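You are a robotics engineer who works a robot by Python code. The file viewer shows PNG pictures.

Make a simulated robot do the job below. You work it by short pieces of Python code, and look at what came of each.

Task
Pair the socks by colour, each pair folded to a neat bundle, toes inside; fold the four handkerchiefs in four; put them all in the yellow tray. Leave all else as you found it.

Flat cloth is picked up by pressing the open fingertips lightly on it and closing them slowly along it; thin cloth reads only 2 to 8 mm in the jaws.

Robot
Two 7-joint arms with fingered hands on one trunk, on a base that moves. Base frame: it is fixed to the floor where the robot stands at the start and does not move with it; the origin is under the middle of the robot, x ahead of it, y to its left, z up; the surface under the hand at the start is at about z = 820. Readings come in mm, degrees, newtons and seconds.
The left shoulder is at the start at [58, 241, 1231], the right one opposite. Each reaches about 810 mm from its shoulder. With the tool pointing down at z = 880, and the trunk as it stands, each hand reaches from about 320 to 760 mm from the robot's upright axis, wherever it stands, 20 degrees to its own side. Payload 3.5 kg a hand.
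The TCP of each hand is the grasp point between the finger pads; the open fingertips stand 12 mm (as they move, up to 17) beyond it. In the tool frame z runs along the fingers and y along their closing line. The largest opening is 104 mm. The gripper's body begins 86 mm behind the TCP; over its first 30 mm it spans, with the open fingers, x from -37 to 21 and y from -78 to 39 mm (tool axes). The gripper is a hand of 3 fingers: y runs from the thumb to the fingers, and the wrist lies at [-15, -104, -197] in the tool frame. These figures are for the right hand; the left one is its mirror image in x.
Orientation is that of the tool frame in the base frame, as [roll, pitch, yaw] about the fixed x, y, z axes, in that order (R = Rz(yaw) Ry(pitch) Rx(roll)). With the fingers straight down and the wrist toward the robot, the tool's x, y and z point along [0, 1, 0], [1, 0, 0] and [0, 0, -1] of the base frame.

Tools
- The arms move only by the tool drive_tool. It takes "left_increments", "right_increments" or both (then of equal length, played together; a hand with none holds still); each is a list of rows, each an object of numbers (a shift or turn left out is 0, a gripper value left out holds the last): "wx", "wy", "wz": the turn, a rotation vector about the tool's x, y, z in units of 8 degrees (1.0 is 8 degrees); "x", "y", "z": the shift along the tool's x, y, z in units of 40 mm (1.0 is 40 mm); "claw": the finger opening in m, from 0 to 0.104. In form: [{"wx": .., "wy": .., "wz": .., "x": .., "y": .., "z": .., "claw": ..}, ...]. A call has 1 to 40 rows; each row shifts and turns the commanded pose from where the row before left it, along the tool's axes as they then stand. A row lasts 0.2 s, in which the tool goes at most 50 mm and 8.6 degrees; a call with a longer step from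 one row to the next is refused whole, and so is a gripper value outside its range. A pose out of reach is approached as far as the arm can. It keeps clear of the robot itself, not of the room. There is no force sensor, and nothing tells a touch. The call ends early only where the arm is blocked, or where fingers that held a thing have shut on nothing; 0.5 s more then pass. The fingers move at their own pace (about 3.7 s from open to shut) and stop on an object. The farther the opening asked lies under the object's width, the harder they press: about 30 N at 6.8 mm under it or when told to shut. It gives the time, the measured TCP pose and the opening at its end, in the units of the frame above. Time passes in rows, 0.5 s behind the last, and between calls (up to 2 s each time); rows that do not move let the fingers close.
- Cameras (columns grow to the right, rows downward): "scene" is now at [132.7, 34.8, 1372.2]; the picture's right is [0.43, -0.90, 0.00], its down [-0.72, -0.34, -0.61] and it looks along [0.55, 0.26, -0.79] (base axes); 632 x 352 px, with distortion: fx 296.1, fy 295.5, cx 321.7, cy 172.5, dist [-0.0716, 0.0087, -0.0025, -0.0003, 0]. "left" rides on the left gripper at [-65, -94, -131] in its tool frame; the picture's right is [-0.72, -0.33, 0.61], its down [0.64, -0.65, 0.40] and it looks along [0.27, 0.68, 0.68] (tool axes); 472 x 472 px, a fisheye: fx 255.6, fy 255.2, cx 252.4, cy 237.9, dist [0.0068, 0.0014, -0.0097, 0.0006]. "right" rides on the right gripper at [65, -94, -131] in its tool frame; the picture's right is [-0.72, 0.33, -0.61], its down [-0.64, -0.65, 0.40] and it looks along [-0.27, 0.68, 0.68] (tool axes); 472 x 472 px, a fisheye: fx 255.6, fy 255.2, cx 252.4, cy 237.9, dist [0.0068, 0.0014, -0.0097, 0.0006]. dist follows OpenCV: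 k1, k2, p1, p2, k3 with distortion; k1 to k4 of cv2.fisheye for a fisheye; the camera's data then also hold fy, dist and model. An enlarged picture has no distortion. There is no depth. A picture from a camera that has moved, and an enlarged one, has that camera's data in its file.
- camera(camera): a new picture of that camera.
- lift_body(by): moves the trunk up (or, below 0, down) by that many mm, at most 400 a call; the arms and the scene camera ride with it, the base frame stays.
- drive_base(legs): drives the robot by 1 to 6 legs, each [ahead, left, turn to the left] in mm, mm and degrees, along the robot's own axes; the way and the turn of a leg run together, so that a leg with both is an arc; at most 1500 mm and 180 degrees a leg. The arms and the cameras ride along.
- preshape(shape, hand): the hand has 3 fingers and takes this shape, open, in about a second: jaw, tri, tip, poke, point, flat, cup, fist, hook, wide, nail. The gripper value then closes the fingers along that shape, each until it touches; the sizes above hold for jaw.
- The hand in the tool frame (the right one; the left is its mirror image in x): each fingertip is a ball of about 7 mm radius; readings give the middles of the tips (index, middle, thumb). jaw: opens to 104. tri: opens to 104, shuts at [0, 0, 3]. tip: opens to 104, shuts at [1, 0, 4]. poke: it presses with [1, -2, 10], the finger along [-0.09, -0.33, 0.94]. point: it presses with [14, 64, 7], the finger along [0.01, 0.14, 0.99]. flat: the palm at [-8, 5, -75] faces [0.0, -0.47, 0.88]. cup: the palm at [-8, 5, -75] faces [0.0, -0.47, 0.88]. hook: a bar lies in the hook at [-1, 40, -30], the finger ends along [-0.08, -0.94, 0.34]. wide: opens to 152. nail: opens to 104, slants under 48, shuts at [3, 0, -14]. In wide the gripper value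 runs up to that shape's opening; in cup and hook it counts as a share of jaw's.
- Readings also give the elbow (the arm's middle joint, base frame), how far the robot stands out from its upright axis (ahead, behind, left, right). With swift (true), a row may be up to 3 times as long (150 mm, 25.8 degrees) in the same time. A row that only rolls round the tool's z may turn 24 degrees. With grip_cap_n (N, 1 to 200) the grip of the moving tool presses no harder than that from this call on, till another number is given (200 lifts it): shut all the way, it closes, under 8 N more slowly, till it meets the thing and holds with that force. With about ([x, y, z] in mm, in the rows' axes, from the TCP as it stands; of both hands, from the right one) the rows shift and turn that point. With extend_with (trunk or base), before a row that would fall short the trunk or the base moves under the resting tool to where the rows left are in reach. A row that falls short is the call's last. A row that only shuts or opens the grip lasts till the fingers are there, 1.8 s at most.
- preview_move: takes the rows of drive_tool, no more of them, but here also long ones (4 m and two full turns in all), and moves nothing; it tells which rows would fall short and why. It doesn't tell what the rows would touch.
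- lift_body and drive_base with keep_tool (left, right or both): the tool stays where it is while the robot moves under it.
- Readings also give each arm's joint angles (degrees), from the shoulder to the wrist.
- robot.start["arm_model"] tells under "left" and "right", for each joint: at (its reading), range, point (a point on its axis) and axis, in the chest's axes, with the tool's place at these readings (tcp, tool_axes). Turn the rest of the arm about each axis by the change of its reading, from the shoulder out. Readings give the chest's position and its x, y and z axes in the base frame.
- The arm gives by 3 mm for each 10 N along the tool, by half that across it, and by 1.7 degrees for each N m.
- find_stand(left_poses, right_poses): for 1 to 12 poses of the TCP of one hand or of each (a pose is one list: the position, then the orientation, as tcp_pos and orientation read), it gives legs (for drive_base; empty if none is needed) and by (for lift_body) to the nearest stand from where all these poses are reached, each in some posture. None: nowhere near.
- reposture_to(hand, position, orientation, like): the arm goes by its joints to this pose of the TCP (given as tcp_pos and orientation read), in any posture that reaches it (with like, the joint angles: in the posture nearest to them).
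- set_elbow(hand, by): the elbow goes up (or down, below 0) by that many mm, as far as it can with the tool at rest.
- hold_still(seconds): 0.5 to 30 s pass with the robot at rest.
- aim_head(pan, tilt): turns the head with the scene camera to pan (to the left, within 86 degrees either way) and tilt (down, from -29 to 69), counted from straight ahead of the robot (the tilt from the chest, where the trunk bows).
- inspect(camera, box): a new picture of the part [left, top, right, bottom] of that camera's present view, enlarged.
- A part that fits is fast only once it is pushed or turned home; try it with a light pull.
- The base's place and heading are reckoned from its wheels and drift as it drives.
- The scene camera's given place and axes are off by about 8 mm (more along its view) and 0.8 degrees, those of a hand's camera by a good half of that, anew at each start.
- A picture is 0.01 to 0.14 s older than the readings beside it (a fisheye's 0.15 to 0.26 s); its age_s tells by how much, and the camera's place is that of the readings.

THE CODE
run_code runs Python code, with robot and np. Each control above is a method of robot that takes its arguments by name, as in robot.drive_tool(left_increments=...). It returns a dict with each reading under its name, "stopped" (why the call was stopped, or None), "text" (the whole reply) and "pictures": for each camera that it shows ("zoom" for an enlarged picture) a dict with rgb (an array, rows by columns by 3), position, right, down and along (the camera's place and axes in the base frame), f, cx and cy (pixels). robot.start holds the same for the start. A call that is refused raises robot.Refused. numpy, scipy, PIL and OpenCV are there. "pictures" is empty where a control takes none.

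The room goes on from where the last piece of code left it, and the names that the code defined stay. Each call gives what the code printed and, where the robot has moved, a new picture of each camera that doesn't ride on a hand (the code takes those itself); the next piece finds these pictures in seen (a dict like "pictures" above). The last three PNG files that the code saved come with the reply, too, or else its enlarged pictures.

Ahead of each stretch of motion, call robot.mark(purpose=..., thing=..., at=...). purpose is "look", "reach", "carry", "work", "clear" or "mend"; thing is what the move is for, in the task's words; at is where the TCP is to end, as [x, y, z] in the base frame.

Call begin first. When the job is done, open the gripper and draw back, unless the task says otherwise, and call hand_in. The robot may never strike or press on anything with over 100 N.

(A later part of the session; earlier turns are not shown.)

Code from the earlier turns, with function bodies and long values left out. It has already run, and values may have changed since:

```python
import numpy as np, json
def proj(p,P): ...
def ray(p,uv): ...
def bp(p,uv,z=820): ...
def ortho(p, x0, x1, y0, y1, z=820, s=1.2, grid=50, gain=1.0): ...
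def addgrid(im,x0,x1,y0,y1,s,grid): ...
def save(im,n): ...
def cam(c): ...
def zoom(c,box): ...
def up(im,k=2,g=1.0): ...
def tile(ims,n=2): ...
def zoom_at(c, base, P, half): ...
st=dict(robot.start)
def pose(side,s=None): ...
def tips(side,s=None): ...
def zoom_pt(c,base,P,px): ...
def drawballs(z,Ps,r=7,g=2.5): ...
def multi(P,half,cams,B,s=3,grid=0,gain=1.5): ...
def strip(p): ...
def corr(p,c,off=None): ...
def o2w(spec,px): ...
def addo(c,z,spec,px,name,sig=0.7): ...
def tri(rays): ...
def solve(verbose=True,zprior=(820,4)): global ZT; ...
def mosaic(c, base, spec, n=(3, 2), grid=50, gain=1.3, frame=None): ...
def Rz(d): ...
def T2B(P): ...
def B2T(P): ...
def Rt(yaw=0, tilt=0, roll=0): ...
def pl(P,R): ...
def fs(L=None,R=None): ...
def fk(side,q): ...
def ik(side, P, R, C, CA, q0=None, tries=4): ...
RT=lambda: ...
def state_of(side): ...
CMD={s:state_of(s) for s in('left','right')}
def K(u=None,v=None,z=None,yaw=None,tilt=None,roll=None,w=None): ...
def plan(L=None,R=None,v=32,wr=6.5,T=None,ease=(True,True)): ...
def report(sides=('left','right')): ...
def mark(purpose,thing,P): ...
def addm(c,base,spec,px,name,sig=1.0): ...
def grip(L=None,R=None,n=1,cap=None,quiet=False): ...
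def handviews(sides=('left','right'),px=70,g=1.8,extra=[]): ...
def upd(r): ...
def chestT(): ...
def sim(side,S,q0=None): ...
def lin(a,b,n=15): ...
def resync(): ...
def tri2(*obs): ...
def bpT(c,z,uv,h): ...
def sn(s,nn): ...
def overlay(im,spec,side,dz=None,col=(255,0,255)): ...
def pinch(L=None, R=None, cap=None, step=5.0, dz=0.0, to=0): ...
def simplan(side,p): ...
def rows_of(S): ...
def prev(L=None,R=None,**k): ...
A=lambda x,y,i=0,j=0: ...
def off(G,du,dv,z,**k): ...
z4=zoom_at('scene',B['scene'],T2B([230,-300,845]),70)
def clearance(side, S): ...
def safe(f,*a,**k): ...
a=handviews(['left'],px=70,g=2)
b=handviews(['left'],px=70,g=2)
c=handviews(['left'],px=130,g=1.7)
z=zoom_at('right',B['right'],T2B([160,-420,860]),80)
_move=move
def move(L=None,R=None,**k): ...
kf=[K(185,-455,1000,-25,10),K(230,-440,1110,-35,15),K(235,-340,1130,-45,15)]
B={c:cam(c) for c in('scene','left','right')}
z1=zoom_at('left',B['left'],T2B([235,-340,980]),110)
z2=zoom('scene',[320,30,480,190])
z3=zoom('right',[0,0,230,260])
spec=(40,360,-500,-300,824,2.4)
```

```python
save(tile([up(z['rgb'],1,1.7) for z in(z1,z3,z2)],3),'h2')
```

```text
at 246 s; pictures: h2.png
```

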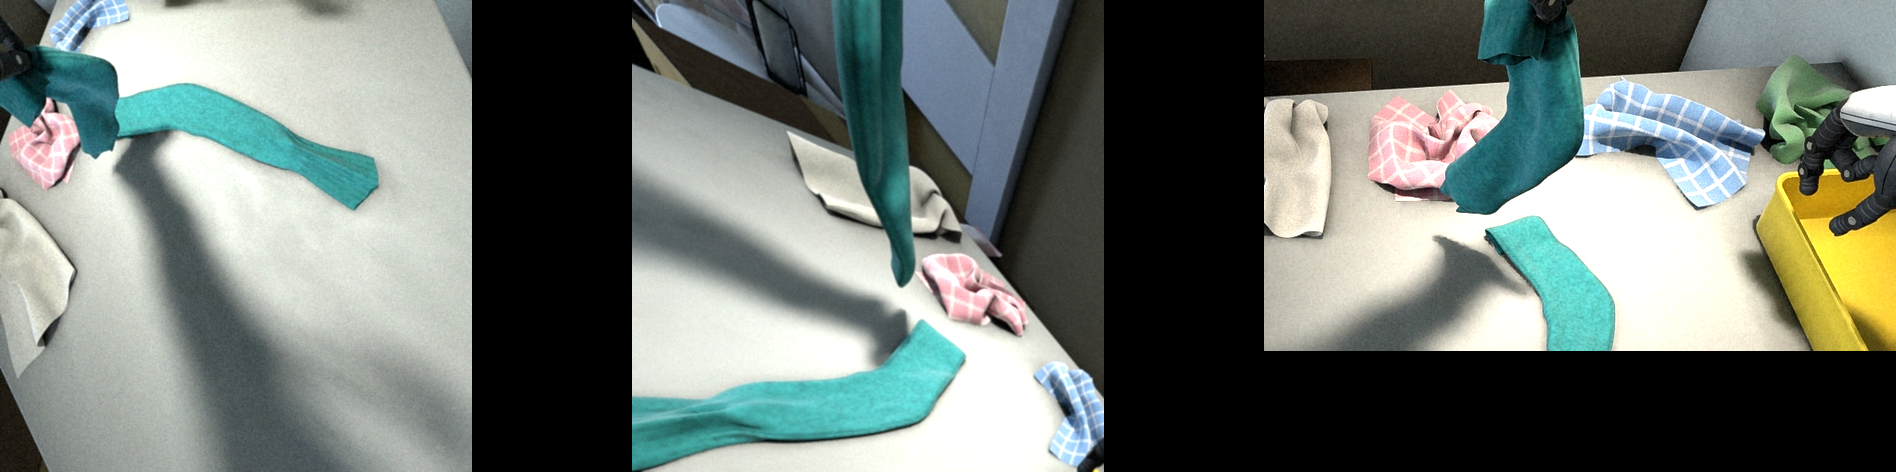

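```python
print(tri2(('scene',z2,(193,210)),('right',z3,(270,287))),tri2(('scene',z2,(193,210)),('left',z1,(97,158))))
print(tri2(('scene',z2,(179,194)),('left',z1,(82,150))))
print('heel',tri2(('scene',z2,(316,140)),('left',z1,(117,68))))
print('ankle',tri2(('scene',z2,(244,108)),('left',z1,(46,98))))
print('shoulder',tri2(('scene',z2,(225,213)),('left',z1,(113,148))))
print('cuff corners',tri2(('scene',z2,(216,57)),('left',z1,(25,121))),tri2(('scene',z2,(277,58)),('left',z1,(45,95))))
```

```text
(array([ 295. , -301.5,  854.7]), np.float64(7.2)) (array([ 281.4, -297. ,  882.2]), np.float64(0.8))
(array([ 323.8, -293.3,  856.8]), np.float64(4.1))
heel (array([ 195.5, -368.1, 1047. ]), np.float64(2.7))
ankle (array([ 327.6, -342.8,  968.1]), np.float64(3.9))
shoulder (array([ 244.1, -317.7,  919.4]), np.float64(3.1))
cuff corners (array([ 243.5, -298. , 1083.8]), np.float64(0.1)) (array([ 199.3, -322. , 1116.4]), np.float64(5.0))
at 246 s; pictures: none, as the robot has not moved
```

```python
kf=[K(335,-402,1118,-11,22)]
lay=[K(333,-402,1094,-11,22),K(298,-401,1078,-11,20),K(208,-396,990,-11,14),K(128,-390,912,-14,8),K(80,-386,858,-18,4),K(72,-386,838,-18,0)]
prev(L=kf+lay)
move(L=kf,v=20,wr=5)
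B={c:cam(c) for c in('scene','left','right')}
z2=zoom('scene',[320,0,500,170]);z3=zoom('right',[0,0,260,260])
save(tile([up(z['rgb'],1.3,1.7) for z in(z3,z2)],2),'h')
```

```text
20 rows ['every row is in reach']
t 249.9 rows 9
left cmd [ 335. -402. 1118.  -11.   22.    0.    0.] meas [ 334.6 -402.5 1118.2  -11.1   22.1    0.     6.8] tipz [1117.9 1171.6 1113.8] elbow [  65.  -95. 1248.]
at 251 s; pictures: scene, h.png
```

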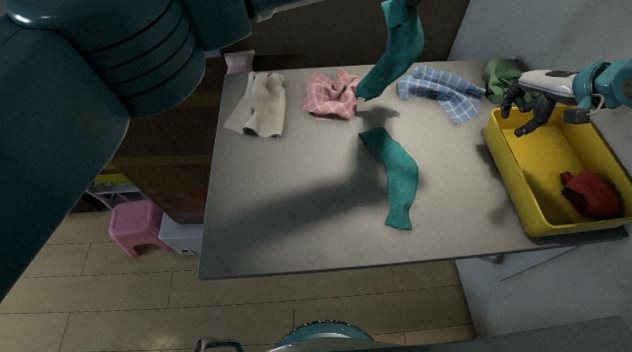

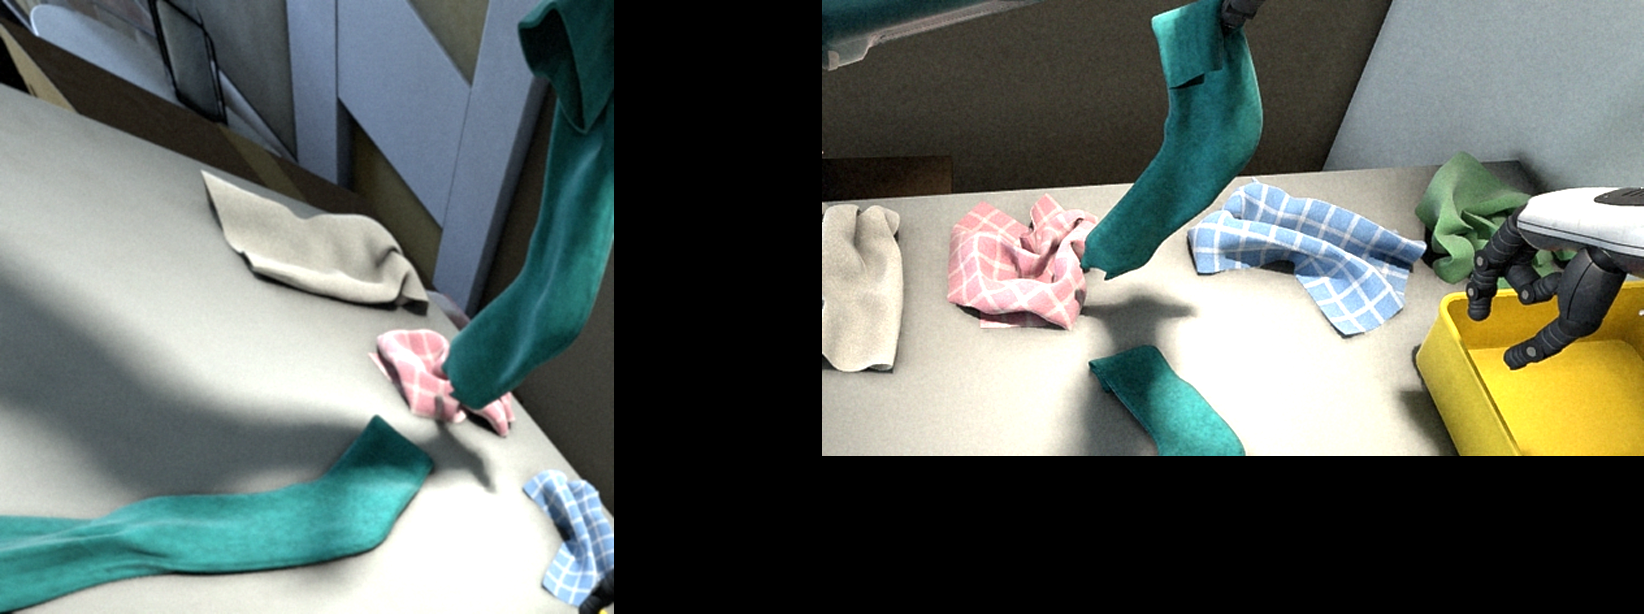

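```python
k=1/1.3;A=lambda x,y,i=0,j=0:np.array([x-i*821.6,y-j*613.6])*k
print(tri2(('scene',z2,A(1106,280,1)),('right',z3,A(451,395))),tri2(('scene',z2,A(1082,268,1)),('right',z3,A(442,369))),tri2(('scene',z2,A(1140,267,1)),('right',z3,A(480,408))))
print('cuff',tri2(('scene',z2,A(1170,88,1)),('right',z3,A(527,66))),tri2(('scene',z2,A(1222,70,1)),('right',z3,A(584,133))))
```

```text
(array([ 353.7, -353.8,  872. ]), np.float64(0.6)) (array([ 358.5, -331.9,  883. ]), np.float64(0.0)) (array([ 359.2, -384.2,  883.1]), np.float64(3.2))
cuff (array([ 318.4, -366.4, 1072.8]), np.float64(0.3)) (array([ 326.9, -400.9, 1076.9]), np.float64(1.0))
at 251 s; pictures: none, as the robot has not moved
```

```python
mark('carry','teal sock',[95,-394,838])
lay=[K(326,-397,1066,-11,20),K(290,-397,1048,-11,16),K(205,-396,965,-11,5),K(135,-395,900,-14,-10)]
prev(L=lay+[K(100,-394,856,-18,-25),K(94,-394,838,-18,-25)])
move(L=lay,v=[16,16,22,20])
B={c:cam(c) for c in('scene','left','right')}
spec=(40,380,-500,-280,828,2.2)
save(np.hstack([mosaic(c,B[c],spec,n=(1,2),frame=T2B,gain=1.4,grid=20) for c in B]),'o')
z3=zoom('right',[0,130,240,330]);save(up(z3['rgb'],1.4,1.6),'h')
```

```text
14 rows ['every row is in reach']
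t 254.9 rows 18
left cmd [ 135. -395.  900.  -14.  -10.    0.    0.] meas [ 134.7 -395.1  900.   -14.1  -10.     0.3    5.4] tipz [895.7 957.6 899. ] elbow [  53.  -87. 1137.]
at 255 s; pictures: scene, o.png, h.png
```

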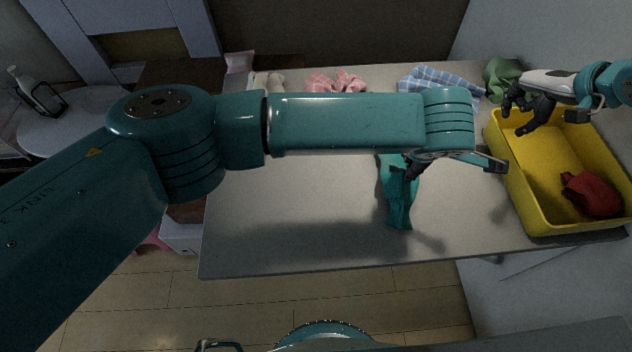

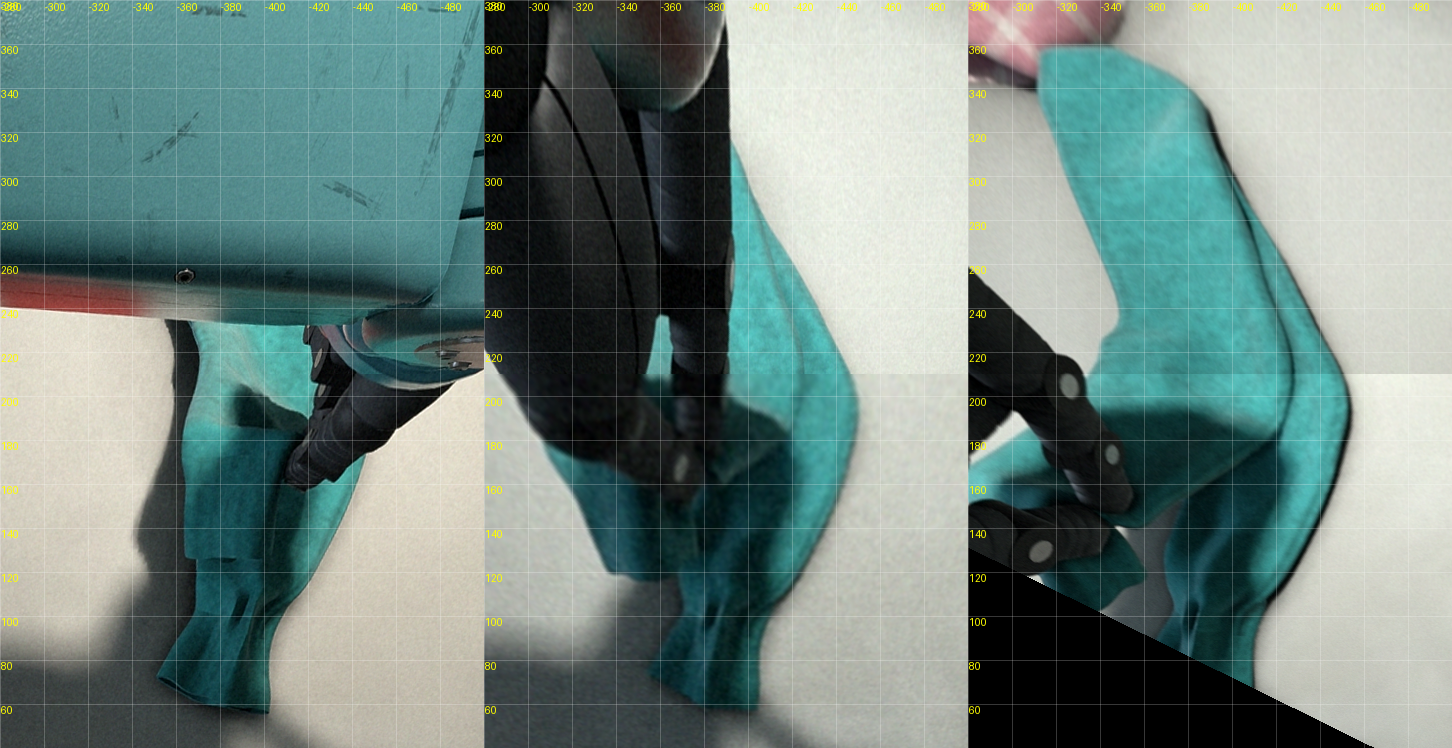

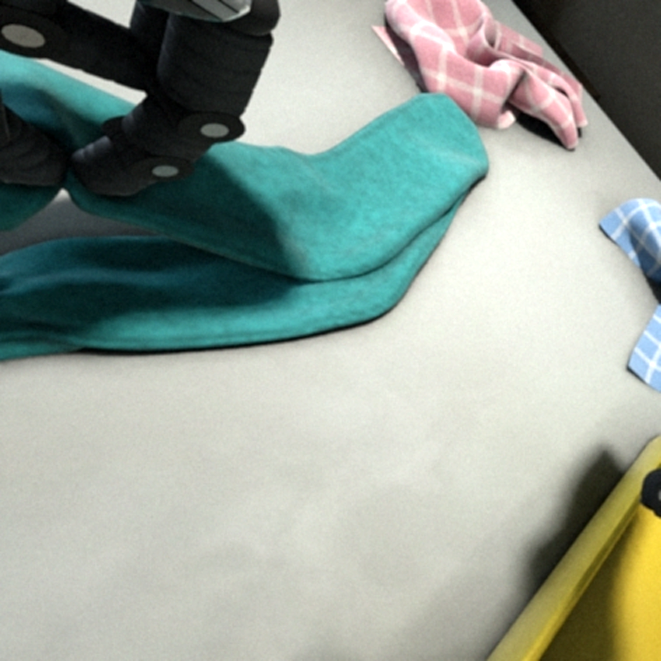

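```python
move(L=[K(110,-414,884,-18,-24),K(97,-414,860,-20,-32),K(100,-410,839,-20,-26)],v=11)
grip(L=26,quiet=True)
mark('clear','teal sock',[150,-200,950])
move(L=[K(112,-412,880,-20,-20),K(170,-200,950,-30,0)],v=[14,32])
B={c:cam(c) for c in('scene','left','right')}
spec=(30,380,-500,-280,828,2.2)
save(np.hstack([mosaic(c,B[c],spec,n=(1,2),frame=T2B,gain=1.3,grid=20) for c in B]),'o')
z3=zoom_at('left',B['left'],T2B([300,-370,830]),70);z4=zoom_at('left',B['left'],T2B([110,-390,830]),70);save(tile([up(z['rgb'],1.3,1.4) for z in(z3,z4)]),'h')
```

```text
t 256.5 rows 10
left cmd [ 100. -410.  839.  -20.  -26.    0.    0.] meas [ 112.3 -412.3  885.5  -17.5  -22.4   -0.1    3. ] tipz [880.1 939.8 886.4] elbow [  36. -119. 1132.]
t: 256.5
left_tcp_pos: [509.3, 139.9, 885.5]
left_orientation: [-157.6, 0.1, 88.3]
left_width: 3.0
left_shape: tip
left_fingertips: [[-1.1, 6.4, 3.2], [8.5, -1.4, -58.2], [1.0, -8.7, 2.6]]
left_joint angles: [74.5, -23.4, -90.1, 58.7, 55.2, -81.0, 66.9]
left_elbow: [356.0, 401.0, 1132.0]
left hand out of reach, approached as far as the arm can: row 5 (row 5: joint 2 at its end (1 is at the shoulder); short by 8.0 mm and 3.0 degrees)
right_tcp_pos: [644.7, -17.4, 950.4]
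right_orientation: [180.0, -0.3, 115.9]
right_width: 29.8
right_shape: tip
right_fingertips: [[0.9, 21.6, 4.3], [-8.7, -4.6, -47.4], [0.3, -23.5, 2.6]]
right_joint angles: [43.2, 80.4, -47.9, 112.7, 63.6, -48.9, 26.2]
right_elbow: [344.0, -255.0, 1185.0]
left joints allow a turn about the tool's z of: [70.0, 0.0]
trunk travel left (down, up): [-327.0, 427.0]
robot x, y, heading: [90.3, 226.9, 15.7]
stands out: [520.0, 240.0, 310.0, 600.0]
chest position: [124.5, 238.5, 1232.6]
chest axes: [[0.9572, 0.2689, -0.107], [-0.2705, 0.9627, 0.0], [0.103, 0.0289, 0.9943]]
head pan, tilt: [-5.0, 57.9]
Traceback (most recent call last):
  File "code101", line 1, in <module>
    move(L=[K(110,-414,884,-18,-24),K(97,-414,860,-20,-32),K(100,-410,839,-20,-26)],v=11)
    ~~~~^^^^^^^^^^^^^^^^^^^^^^^^^^^^^^^^^^^^^^^^^^^^^^^^^^^^^^^^^^^^^^^^^^^^^^^^^^^^^^^^^
  File "code94", line 6, in move
    return _move(L,R,**k)
  File "code13", line 69, in move
    if np.linalg.norm(state_of(s)[:3]-CMD[s][:3])>12: print(r['text']);raise RuntimeError('off target')
                                                                       ^^^^^^^^^^^^^^^^^^^^^^^^^^^^^^^^
RuntimeError: off target
at 257 s; pictures: scene
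```

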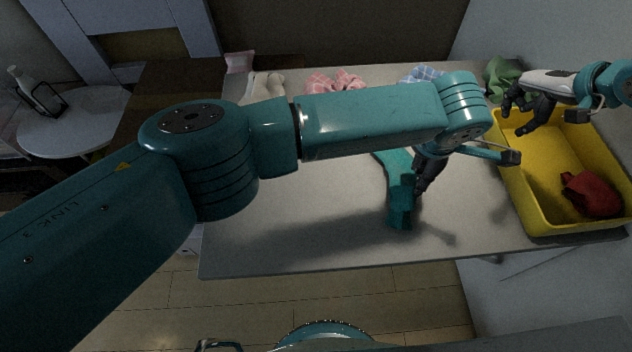

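```python
resync()
def okprev(L=None,R=None,**k):
    p=plan(L,R,**k);N=len(next(iter(p.values()))[0]);idx=np.unique(np.round(np.linspace(0,N,min(N,40)+1)).astype(int))
    r=robot.preview_move(**{s+'_increments':rows_of(x[1][idx]) for s,x in p.items()})
    ok='every row is in reach' in r['text']
    if not ok: print([x for x in r['text'].split('\n') if 'fingertips' not in x])
    return ok
def move(L=None,R=None,check=True,**k):
    for s,q in(('left',L),('right',R)):
        m=state_of(s)
        if q is not None and m[2]>848 and np.linalg.norm(m[:3]-CMD[s][:3])>1.5: CMD[s][:3]=m[:3]
    if check and not okprev(L,R,**{a:b for a,b in k.items() if a in('v','wr','T','ease')}): raise RuntimeError('preview failed, nothing moved')
    return _move(L,R,**k)
for yaw,t in((-30,-20),(-35,-16),(-30,-10)):
    kf=[K(97,-412,862,yaw,t),K(100,-409,839,yaw,t+4)]
    if okprev(L=kf+[K(112,-405,880,yaw,t+8),K(170,-200,950,-30,0)]): break
move(L=kf,v=11)
grip(L=26,quiet=True)
mark('clear','teal sock',[150,-200,950])
move(L=[K(112,-405,880,yaw,t+8),K(170,-200,950,-30,0)],v=[14,32])
B={c:cam(c) for c in('scene','left','right')}
spec=(30,380,-500,-280,828,2.2)
save(np.hstack([mosaic(c,B[c],spec,n=(1,2),frame=T2B,gain=1.3,grid=20) for c in B]),'o')
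z3=zoom_at('left',B['left'],T2B([300,-370,830]),70);z4=zoom_at('left',B['left'],T2B([110,-390,830]),70);save(tile([up(z['rgb'],1.3,1.4) for z in(z3,z4)]),'h')
```

```text
t 258.5 rows 7
left cmd [ 100.  -409.   839.   -30.   -16.    -0.1    0. ] meas [  99.1 -409.2  839.3  -30.3  -16.2   -0.3    2.8] tipz [834.4 895.5 839.2] elbow [  29.  -97. 1094.]
t 263.0 rows 12
left cmd [ 170.  -200.   950.   -30.     0.    -0.1   26. ] meas [ 170.2 -199.9  951.4  -30.3   -0.2   -0.3   26.4] tipz [946.6 998.8 948.7] elbow [  53.  144. 1136.]
at 263 s; pictures: scene, o.png, h.png
```

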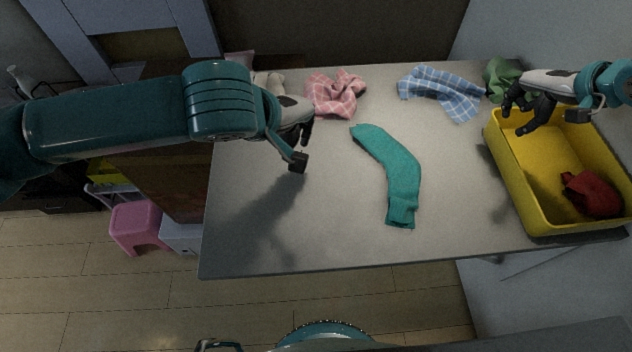

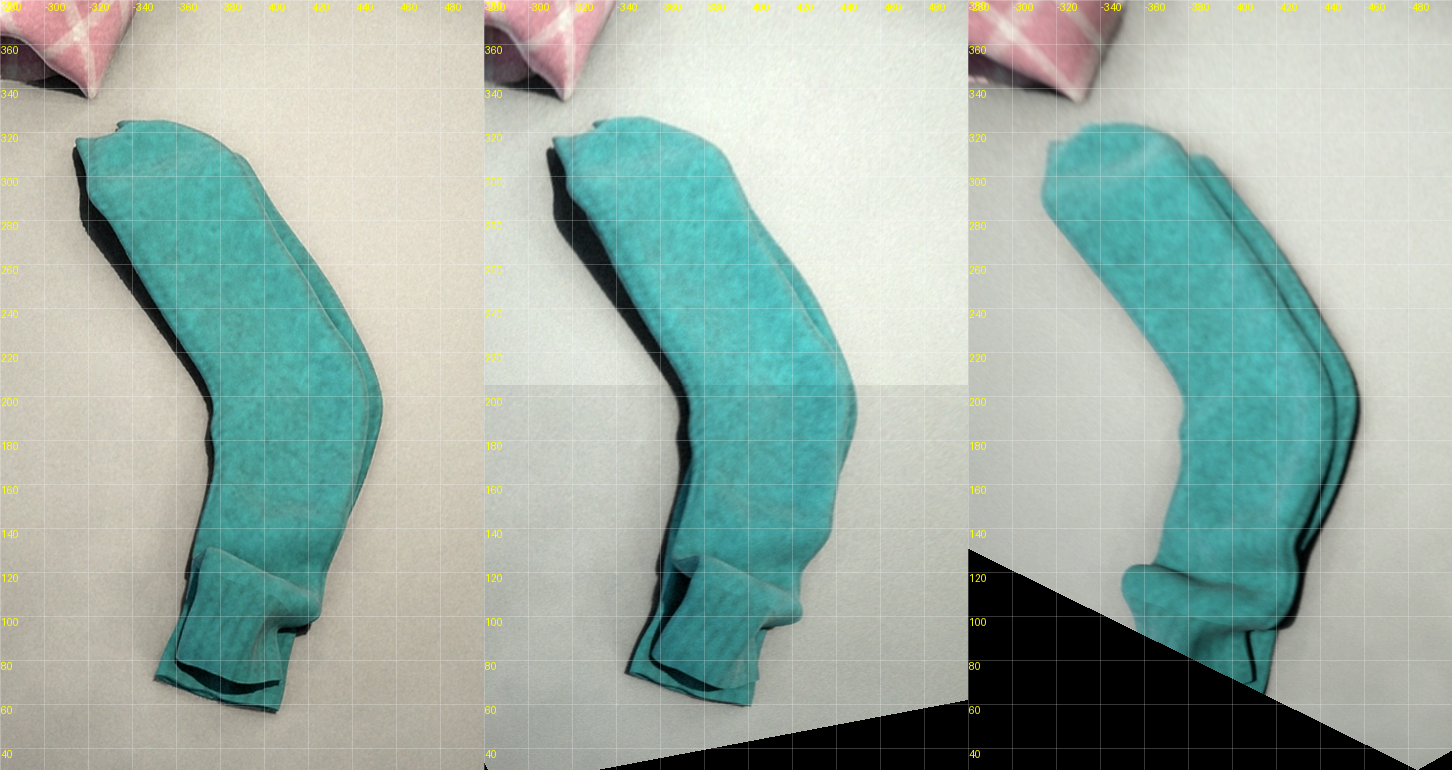

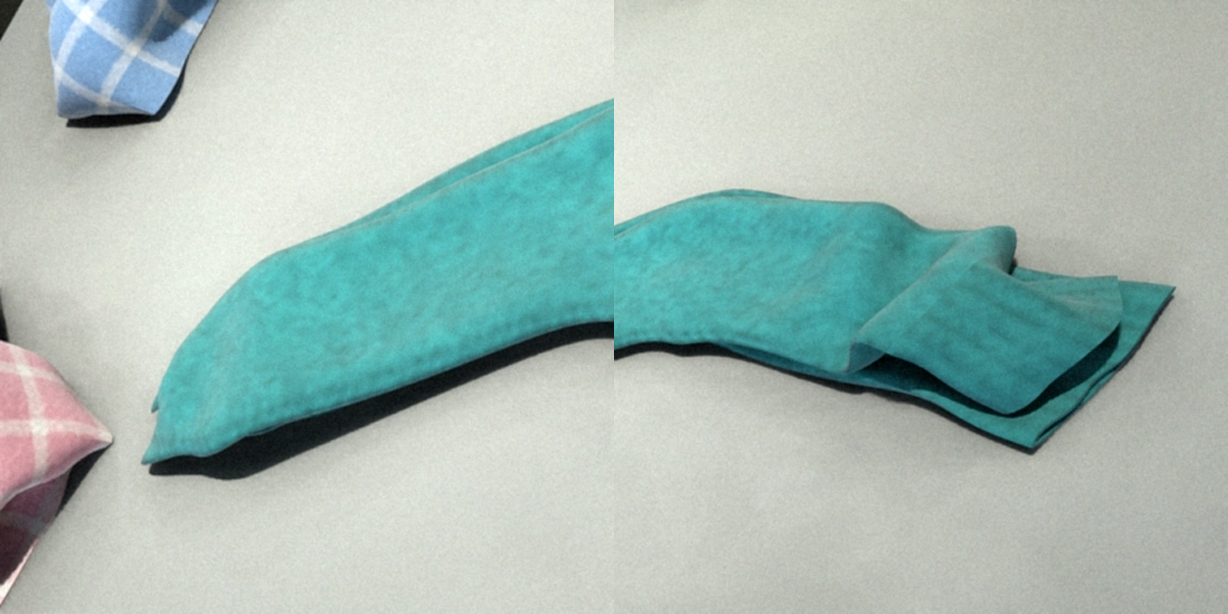

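```python
mark('reach','teal socks',[235,-388,831])
move(R=[K(232,-405,900,26,0,0,37),K(235,-388,860,29),K(z=830.5)],L=[K(),K(),K()],v=[30,16,10])
pinch(R=0,dz=-1,cap=22)
a=handviews(['right'],px=80,g=1.8)
mark('work','teal socks, fold',[200,-395,1040])
move(R=[K(230,-390,870),K(215,-394,935,24)],v=[14,20])
B={c:cam(c) for c in('scene','left','right')}
z3=zoom_at('left',B['left'],T2B([200,-390,875]),90);z4=zoom_at('right',B['right'],T2B([200,-390,865]),80)
save(tile([a[1]]+[up(z['rgb'],1,1.6) for z in(z3,z4)],3),'h')
```

```text
t 266.3 rows 14
left cmd [ 170.  -200.   950.   -30.     0.    -0.1   26. ] meas [ 170.  -200.   951.1  -30.2   -0.2   -0.2   26.4] tipz [946.3 998.5 948.4] elbow [  54.  143. 1137.]
right cmd [ 235.  -388.   830.5   29.     0.     0.    37. ] meas [ 236.8 -388.   834.6   29.    -0.    -0.1   36.2] tipz [830.1 882.  831.2] elbow [ -50. -643. 1058.]
t 268.9
right cmd [ 235.  -388.   829.5   29.     0.     0.     0. ] meas [ 235.8 -387.   833.1   29.1   -0.    -0.    10.8] tipz [831.1 891.2 833. ] elbow [ -51. -642. 1057.]
t 271.8 rows 8
right cmd [ 215. -394.  935.   24.    0.    0.    0.] meas [ 215.5 -394.3  934.3   24.     0.1   -0.2    9.6] tipz [932.7 992.4 932.7] elbow [ -47. -668. 1093.]
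at 272 s; pictures: scene, h.png
```

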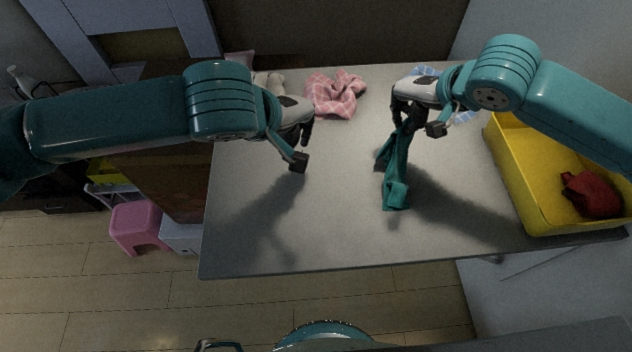

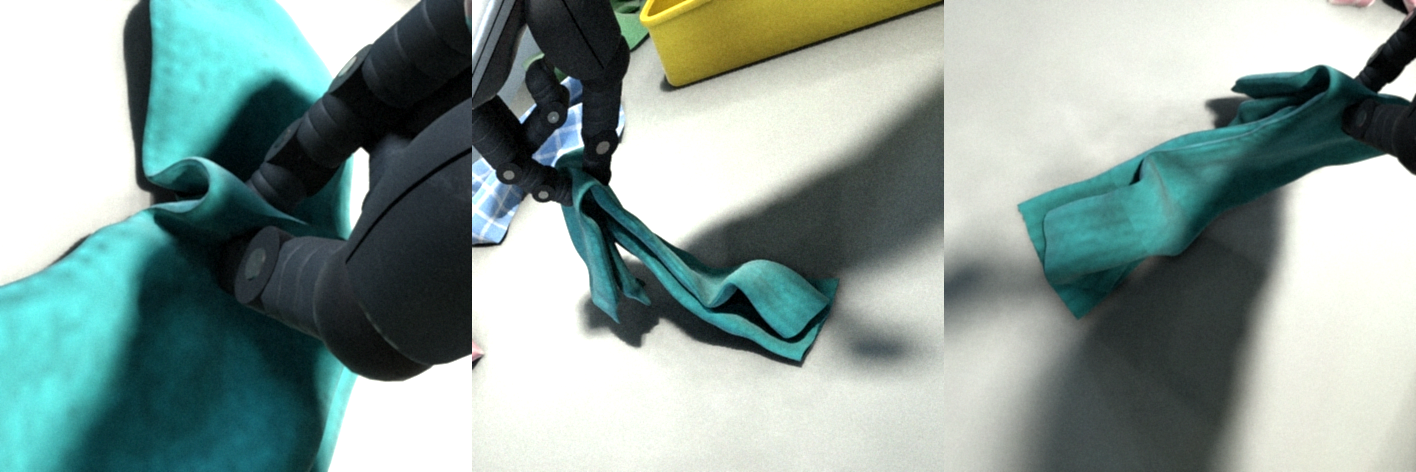

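```python
move(R=[K(190,-400,1000,15,5),K(175,-410,1060,8,10)],v=22)
B={c:cam(c) for c in('scene','left','right')}
z2=zoom('scene',[340,30,500,200]);z3=zoom_at('left',B['left'],T2B([175,-410,950]),120);z4=zoom_at('right',B['right'],T2B([175,-410,930]),80)
save(tile([up(z['rgb'],1,1.7) for z in(z3,z4,z2)],3),'h')
```

```text
t 274.4 rows 8
right cmd [ 175. -410. 1060.    8.   10.    0.    0.] meas [ 175.  -410.2 1059.3    8.2   10.    -0.2    9.4] tipz [1058.8 1115.9 1056.2] elbow [ -48. -687. 1129.]
at 276 s; pictures: scene, h.png
```

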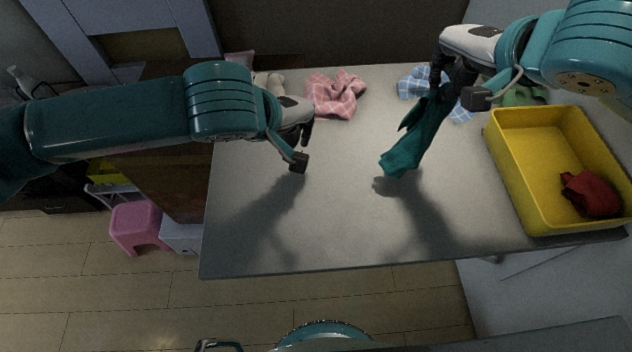

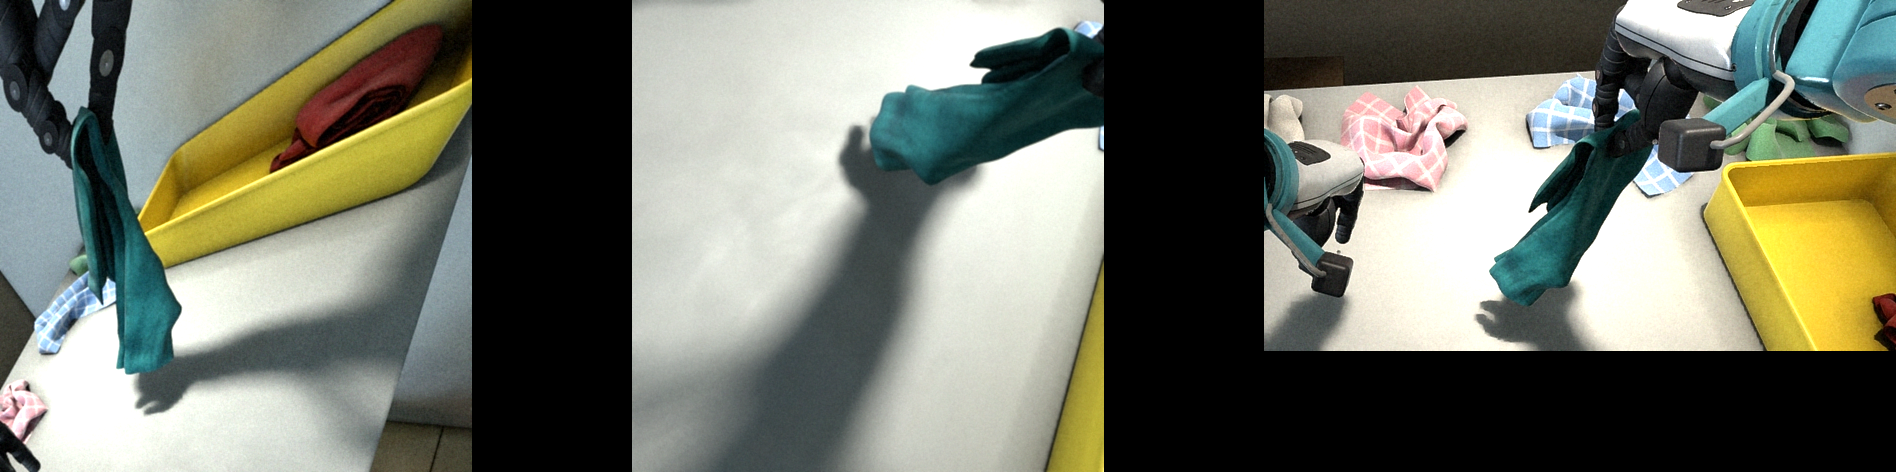

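```python
z2=zoom('scene',[365,95,445,190]);z3=zoom_at('left',B['left'],T2B([178,-395,915]),62);z4=zoom_at('right',B['right'],T2B([175,-390,900]),45)
save(tile([up(z['rgb'],1,2.2) for z in(z3,z4,z2)],3),'h')
```

```text
at 277 s; pictures: h.png
```

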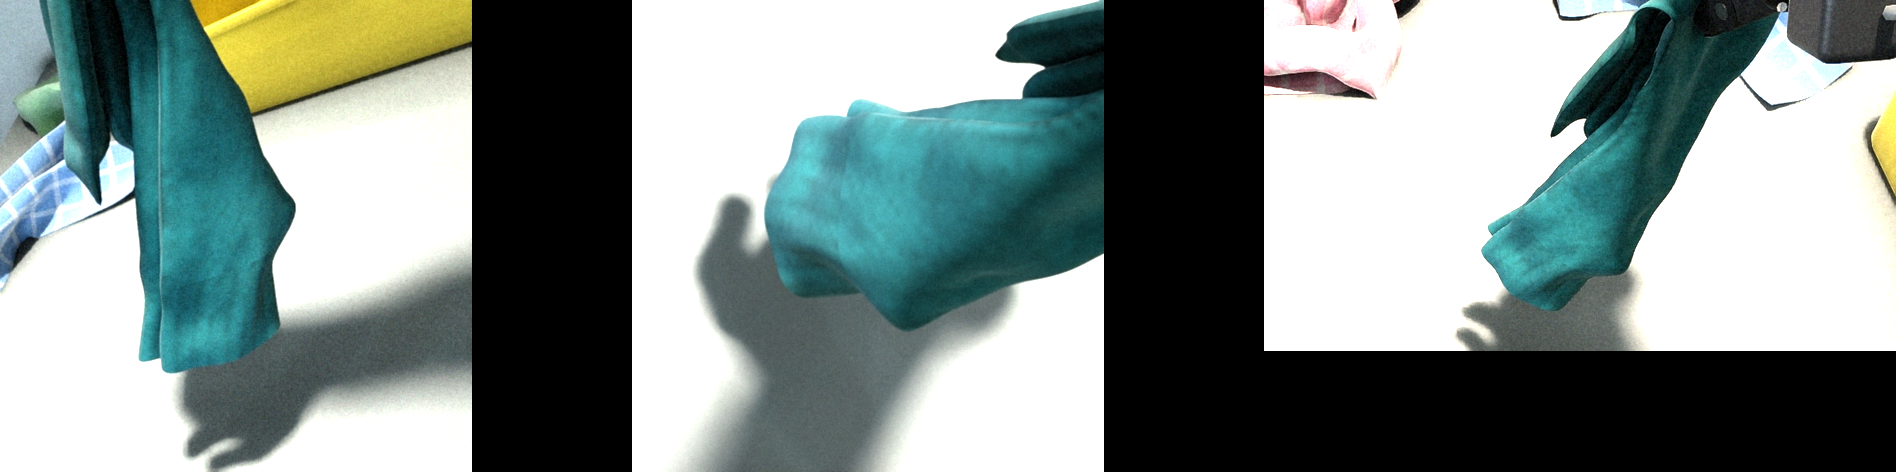

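```python
print('B cuff left',tri2(('left',z3,(165,371)),('scene',z2,(218,250))))
print('A cuff left',tri2(('left',z3,(141,360)),('scene',z2,(225,228))))
print('B cuff right',tri2(('left',z3,(279,327)),('scene',z2,(292,310))))
print('kink',tri2(('left',z3,(295,207)),('scene',z2,(363,272))))
print('toe',tri2(('left',z3,(99,204)),('scene',z2,(287,136))))
```

```text
B cuff left (array([ 166.4, -346.6,  899.9]), np.float64(0.1))
A cuff left (array([ 180.3, -353. ,  899.2]), np.float64(0.3))
B cuff right (array([ 136.1, -381.5,  883.9]), np.float64(0.5))
kink (array([ 135.2, -408.9,  918.6]), np.float64(0.0))
toe (array([ 182.1, -371.6,  968.5]), np.float64(0.1))
at 277 s; pictures: none, as the robot has not moved
```

```python
kf=[K(172,-520,1085,22,6,-5),K(168,-660,1085,34,0,-12),K(166,-706,1030,36,0,-13)]
lay=[K(164,-706,998),K(118,-704,982),K(76,-700,945,32),K(52,-697,915,28),K(68,-696,903,26),K(98,-694,884,24),K(117,-692,860,22,-8,-8),K(119,-692,848)]
prev(R=kf+lay);print(clearance('right',plan(R=kf+lay)['right'][1]))
mark('carry','teal socks',[119,-692,848])
move(R=kf,v=[26,28,20]);print(st['stands out'])
B={c:cam(c) for c in('scene','left','right')}
z2=zoom('scene',[490,50,632,220]);z3=zoom_at('left',B['left'],T2B([150,-690,910]),110);z4=zoom_at('right',B['right'],T2B([140,-690,880]),80)
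save(tile([up(z['rgb'],1,2) for z in(z3,z4,z2)],3),'h')
```

```text
21 rows ['every row is in reach']
right max err 0.4 elbow v min -756.0 end [-186. -754. 1212.] q [ 47.  89. -75. 104.  70. -28.   0.]
-805
t 280.2 rows 15
right cmd [ 166. -706. 1030.   36.    0.  -13.    0.] meas [ 166.3 -706.4 1029.8   35.9   -0.4  -13.2    9.4] tipz [1028.2 1088.3 1029.2] elbow [-213. -755. 1262.]
[490.0, 240.0, 420.0, 600.0]
at 280 s; pictures: scene, h.png
```

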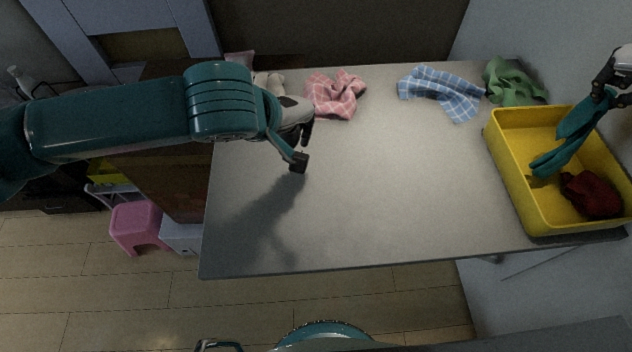

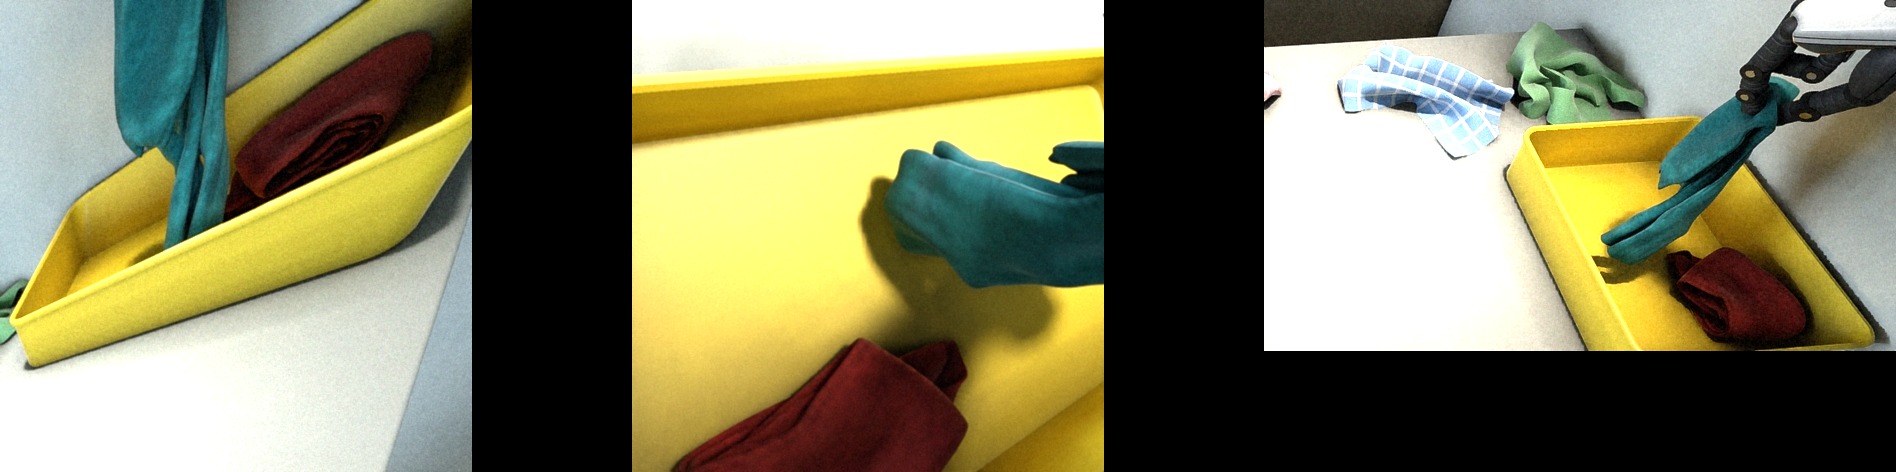

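```python
print('A left',tri2(('scene',z2,(338,237)),('right',z4,(307,143))))
print('B left',tri2(('scene',z2,(343,250)),('right',z4,(274,152))))
print('B right',tri2(('scene',z2,(366,264)),('right',z4,(275,250))))
print('toe',tri2(('scene',z2,(395,188)),('right',z4,(417,158))))
print('shadow',bpT('right',z4,[(245,180),(232,225),(270,300)],823),bpT('scene',z2,[(328,257),(340,282)],823))
```

```text
A left (array([ 146.9, -657.6,  873. ]), np.float64(2.6))
B left (array([ 133.2, -658.4,  869.8]), np.float64(2.5))
B right (array([ 133.8, -705. ,  836.1]), np.float64(1.1))
toe (array([ 161.1, -679.5,  936.6]), np.float64(0.6))
shadow [[ 130.6 -666.4  823. ]
 [ 121.  -687.2  823. ]
 [ 129.7 -729.8  823. ]] [[ 154.1 -679.8  823. ]
 [ 122.4 -678.3  823. ]]
at 280 s; pictures: none, as the robot has not moved
```

```python
mark('work','teal socks, fold into the tray',[119,-692,848])
move(R=[K(160,-707,1003),K(118,-707,982),K(76,-703,947,33),K(52,-700,918,29)],v=16)
B={c:cam(c) for c in('scene','left','right')}
z2=zoom('scene',[510,130,632,245]);z3=zoom_at('left',B['left'],T2B([90,-690,880]),85);z4=zoom_at('right',B['right'],T2B([100,-690,850]),70)
save(tile([up(z['rgb'],1,2.2) for z in(z3,z4,z2)],3),'h')
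```

```text
t 283.3 rows 12
right cmd [  52. -700.  918.   29.    0.  -13.    0.] meas [  53.1 -699.8  918.    29.2   -0.1  -13.     9.4] tipz [916.4 976.5 917.5] elbow [-252. -743. 1309.]
at 283 s; pictures: scene, h.png
```

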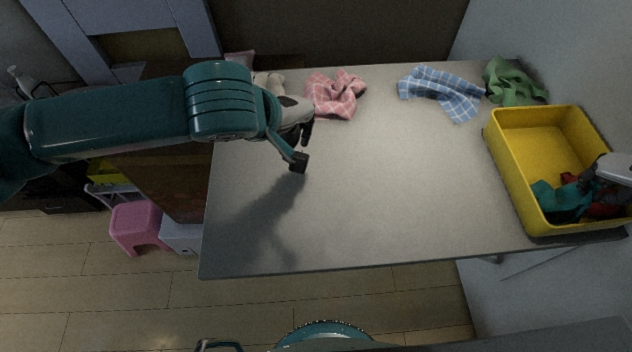

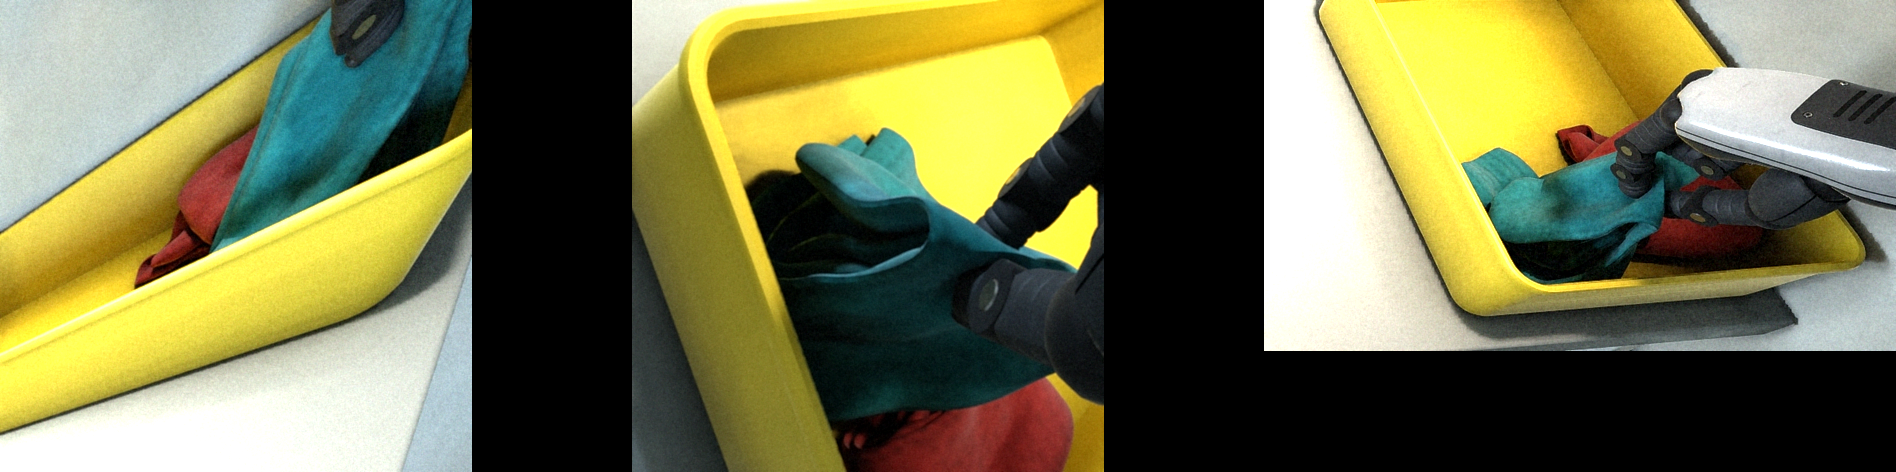

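```python
print('cuff end',bpT('scene',z2,[(232,149),(258,160),(200,165)],828))
move(R=[K(70,-698,908,27,0,-12),K(97,-695,892,24,-4,-10),K(118,-693,868,22,-8,-8)],v=12)
B={c:cam(c) for c in('scene','left','right')}
z2=zoom('scene',[510,140,632,245]);z4=zoom_at('right',B['right'],T2B([90,-690,850]),70)
spec=(0,200,-800,-600,835,2.36)
save(tile([up(z['rgb'],1,2.2) for z in(z4,z2)]+[mosaic('right',B['right'],spec,n=(1,1),frame=T2B,gain=2,grid=20)],3),'h')
```

```text
cuff end [[ 136.4 -706.5  828. ]
 [ 125.7 -720.7  828. ]
 [ 125.5 -677.   828. ]]
t 285.6 rows 9
right cmd [ 118. -693.  868.   22.   -8.   -8.    0.] meas [ 118.9 -693.   868.1   21.8   -8.1   -8.2    9.2] tipz [865.6 926.7 868.8] elbow [-192. -755. 1221.]
at 286 s; pictures: scene, h.png
```

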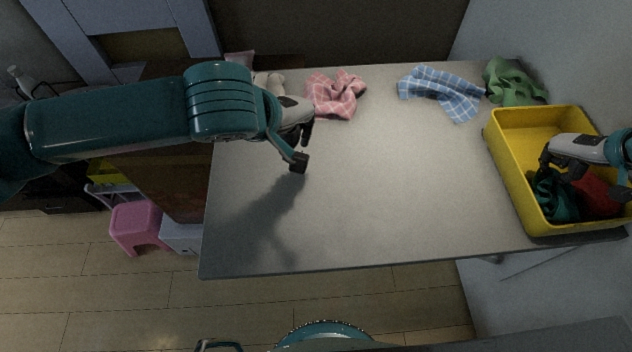

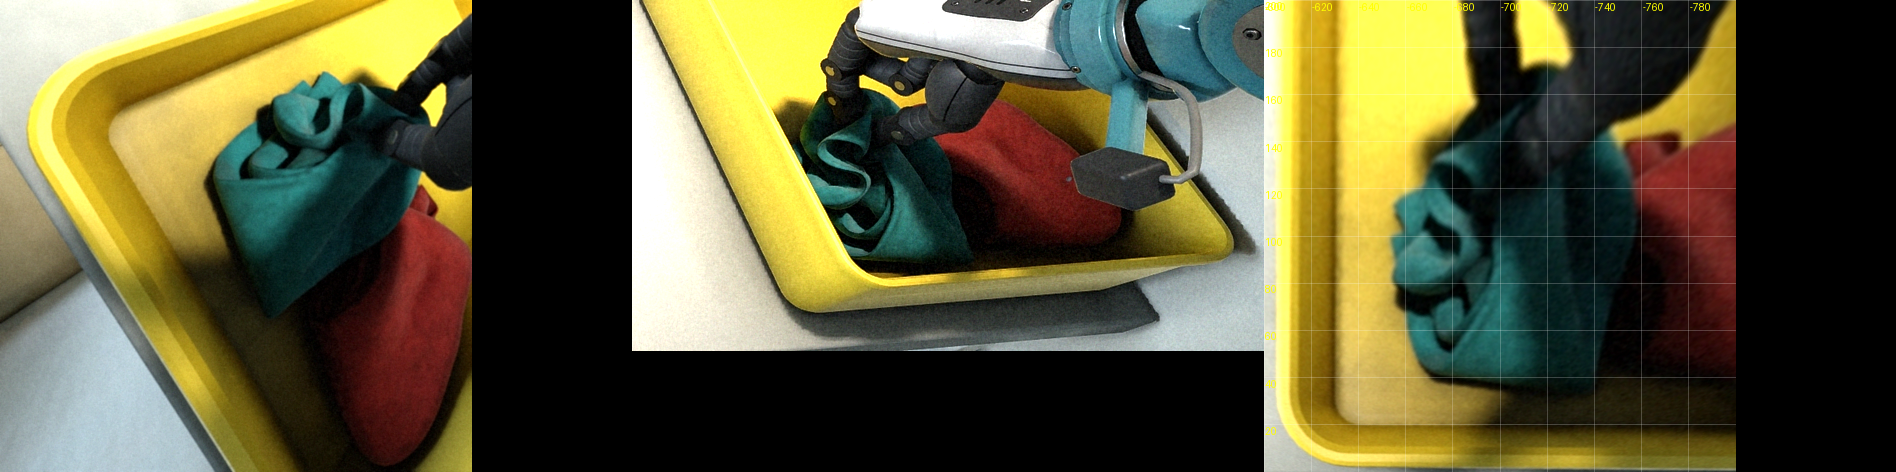

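```python
move(R=[K(122,-680,870,24,-8,-6),K(122,-671,860,26,-10,-4)],v=8)
B={c:cam(c) for c in('scene','right')}
z2=zoom('scene',[510,140,632,245]);z4=zoom_at('right',B['right'],T2B([90,-690,850]),70)
save(tile([up(z['rgb'],1,2.2) for z in(z4,z2)]+[mosaic('right',B['right'],spec,n=(1,1),frame=T2B,gain=2,grid=20)],3),'h')
```

```text
t 287.2 rows 5
right cmd [ 122. -671.  860.   26.  -10.   -4.    0.] meas [ 123.4 -670.6  860.    26.    -9.9   -4.1    9.2] tipz [857.4 918.3 860.8] elbow [-179. -754. 1206.]
at 287 s; pictures: scene, h.png
```

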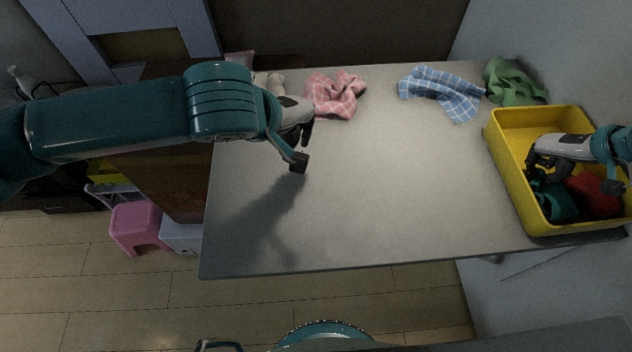

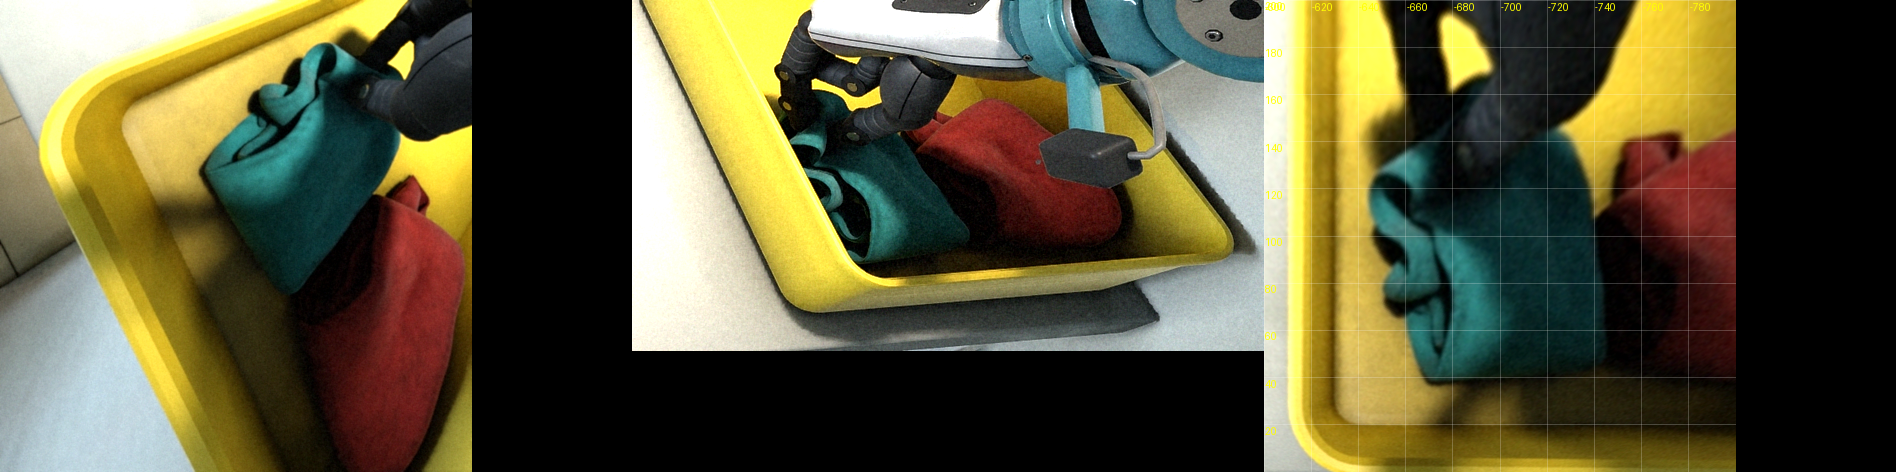

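```python
move(R=[K(121,-676,852,38,-6,-4)],v=6,wr=4,quiet=True)
grip(R=28,quiet=True)
mark('clear','teal bundle',[170,-690,950])
move(R=[K(130,-676,885,34,-4,-4),K(175,-700,955,5,0,-4)],v=[12,20])
B={c:cam(c) for c in('scene','left','right')}
z2=zoom('scene',[510,140,632,245]);z4=zoom_at('right',B['right'],T2B([90,-690,850]),65);z3=zoom_at('left',B['left'],T2B([90,-690,865]),75)
save(tile([up(z['rgb'],1,2.2) for z in(z4,z2,z3)],3),'h')
spec=(0,200,-860,-610,850,3)
save(np.hstack([mosaic(c,B[c],spec,n=(2,1),frame=T2B,gain=2,grid=20) for c in('scene','right')]),'o');print(B2T(B['right']['position']))
```

```text
t 292.4 rows 9
right cmd [ 175. -700.  955.    5.    0.   -4.   28.] meas [ 176.1 -699.9  955.4    5.     0.3   -4.3   28.8] tipz [ 951.5 1003.2  952.5] elbow [-193. -756. 1232.]
[  75.14 -633.91 1081.  ]
at 292 s; pictures: scene, h.png, o.png
```

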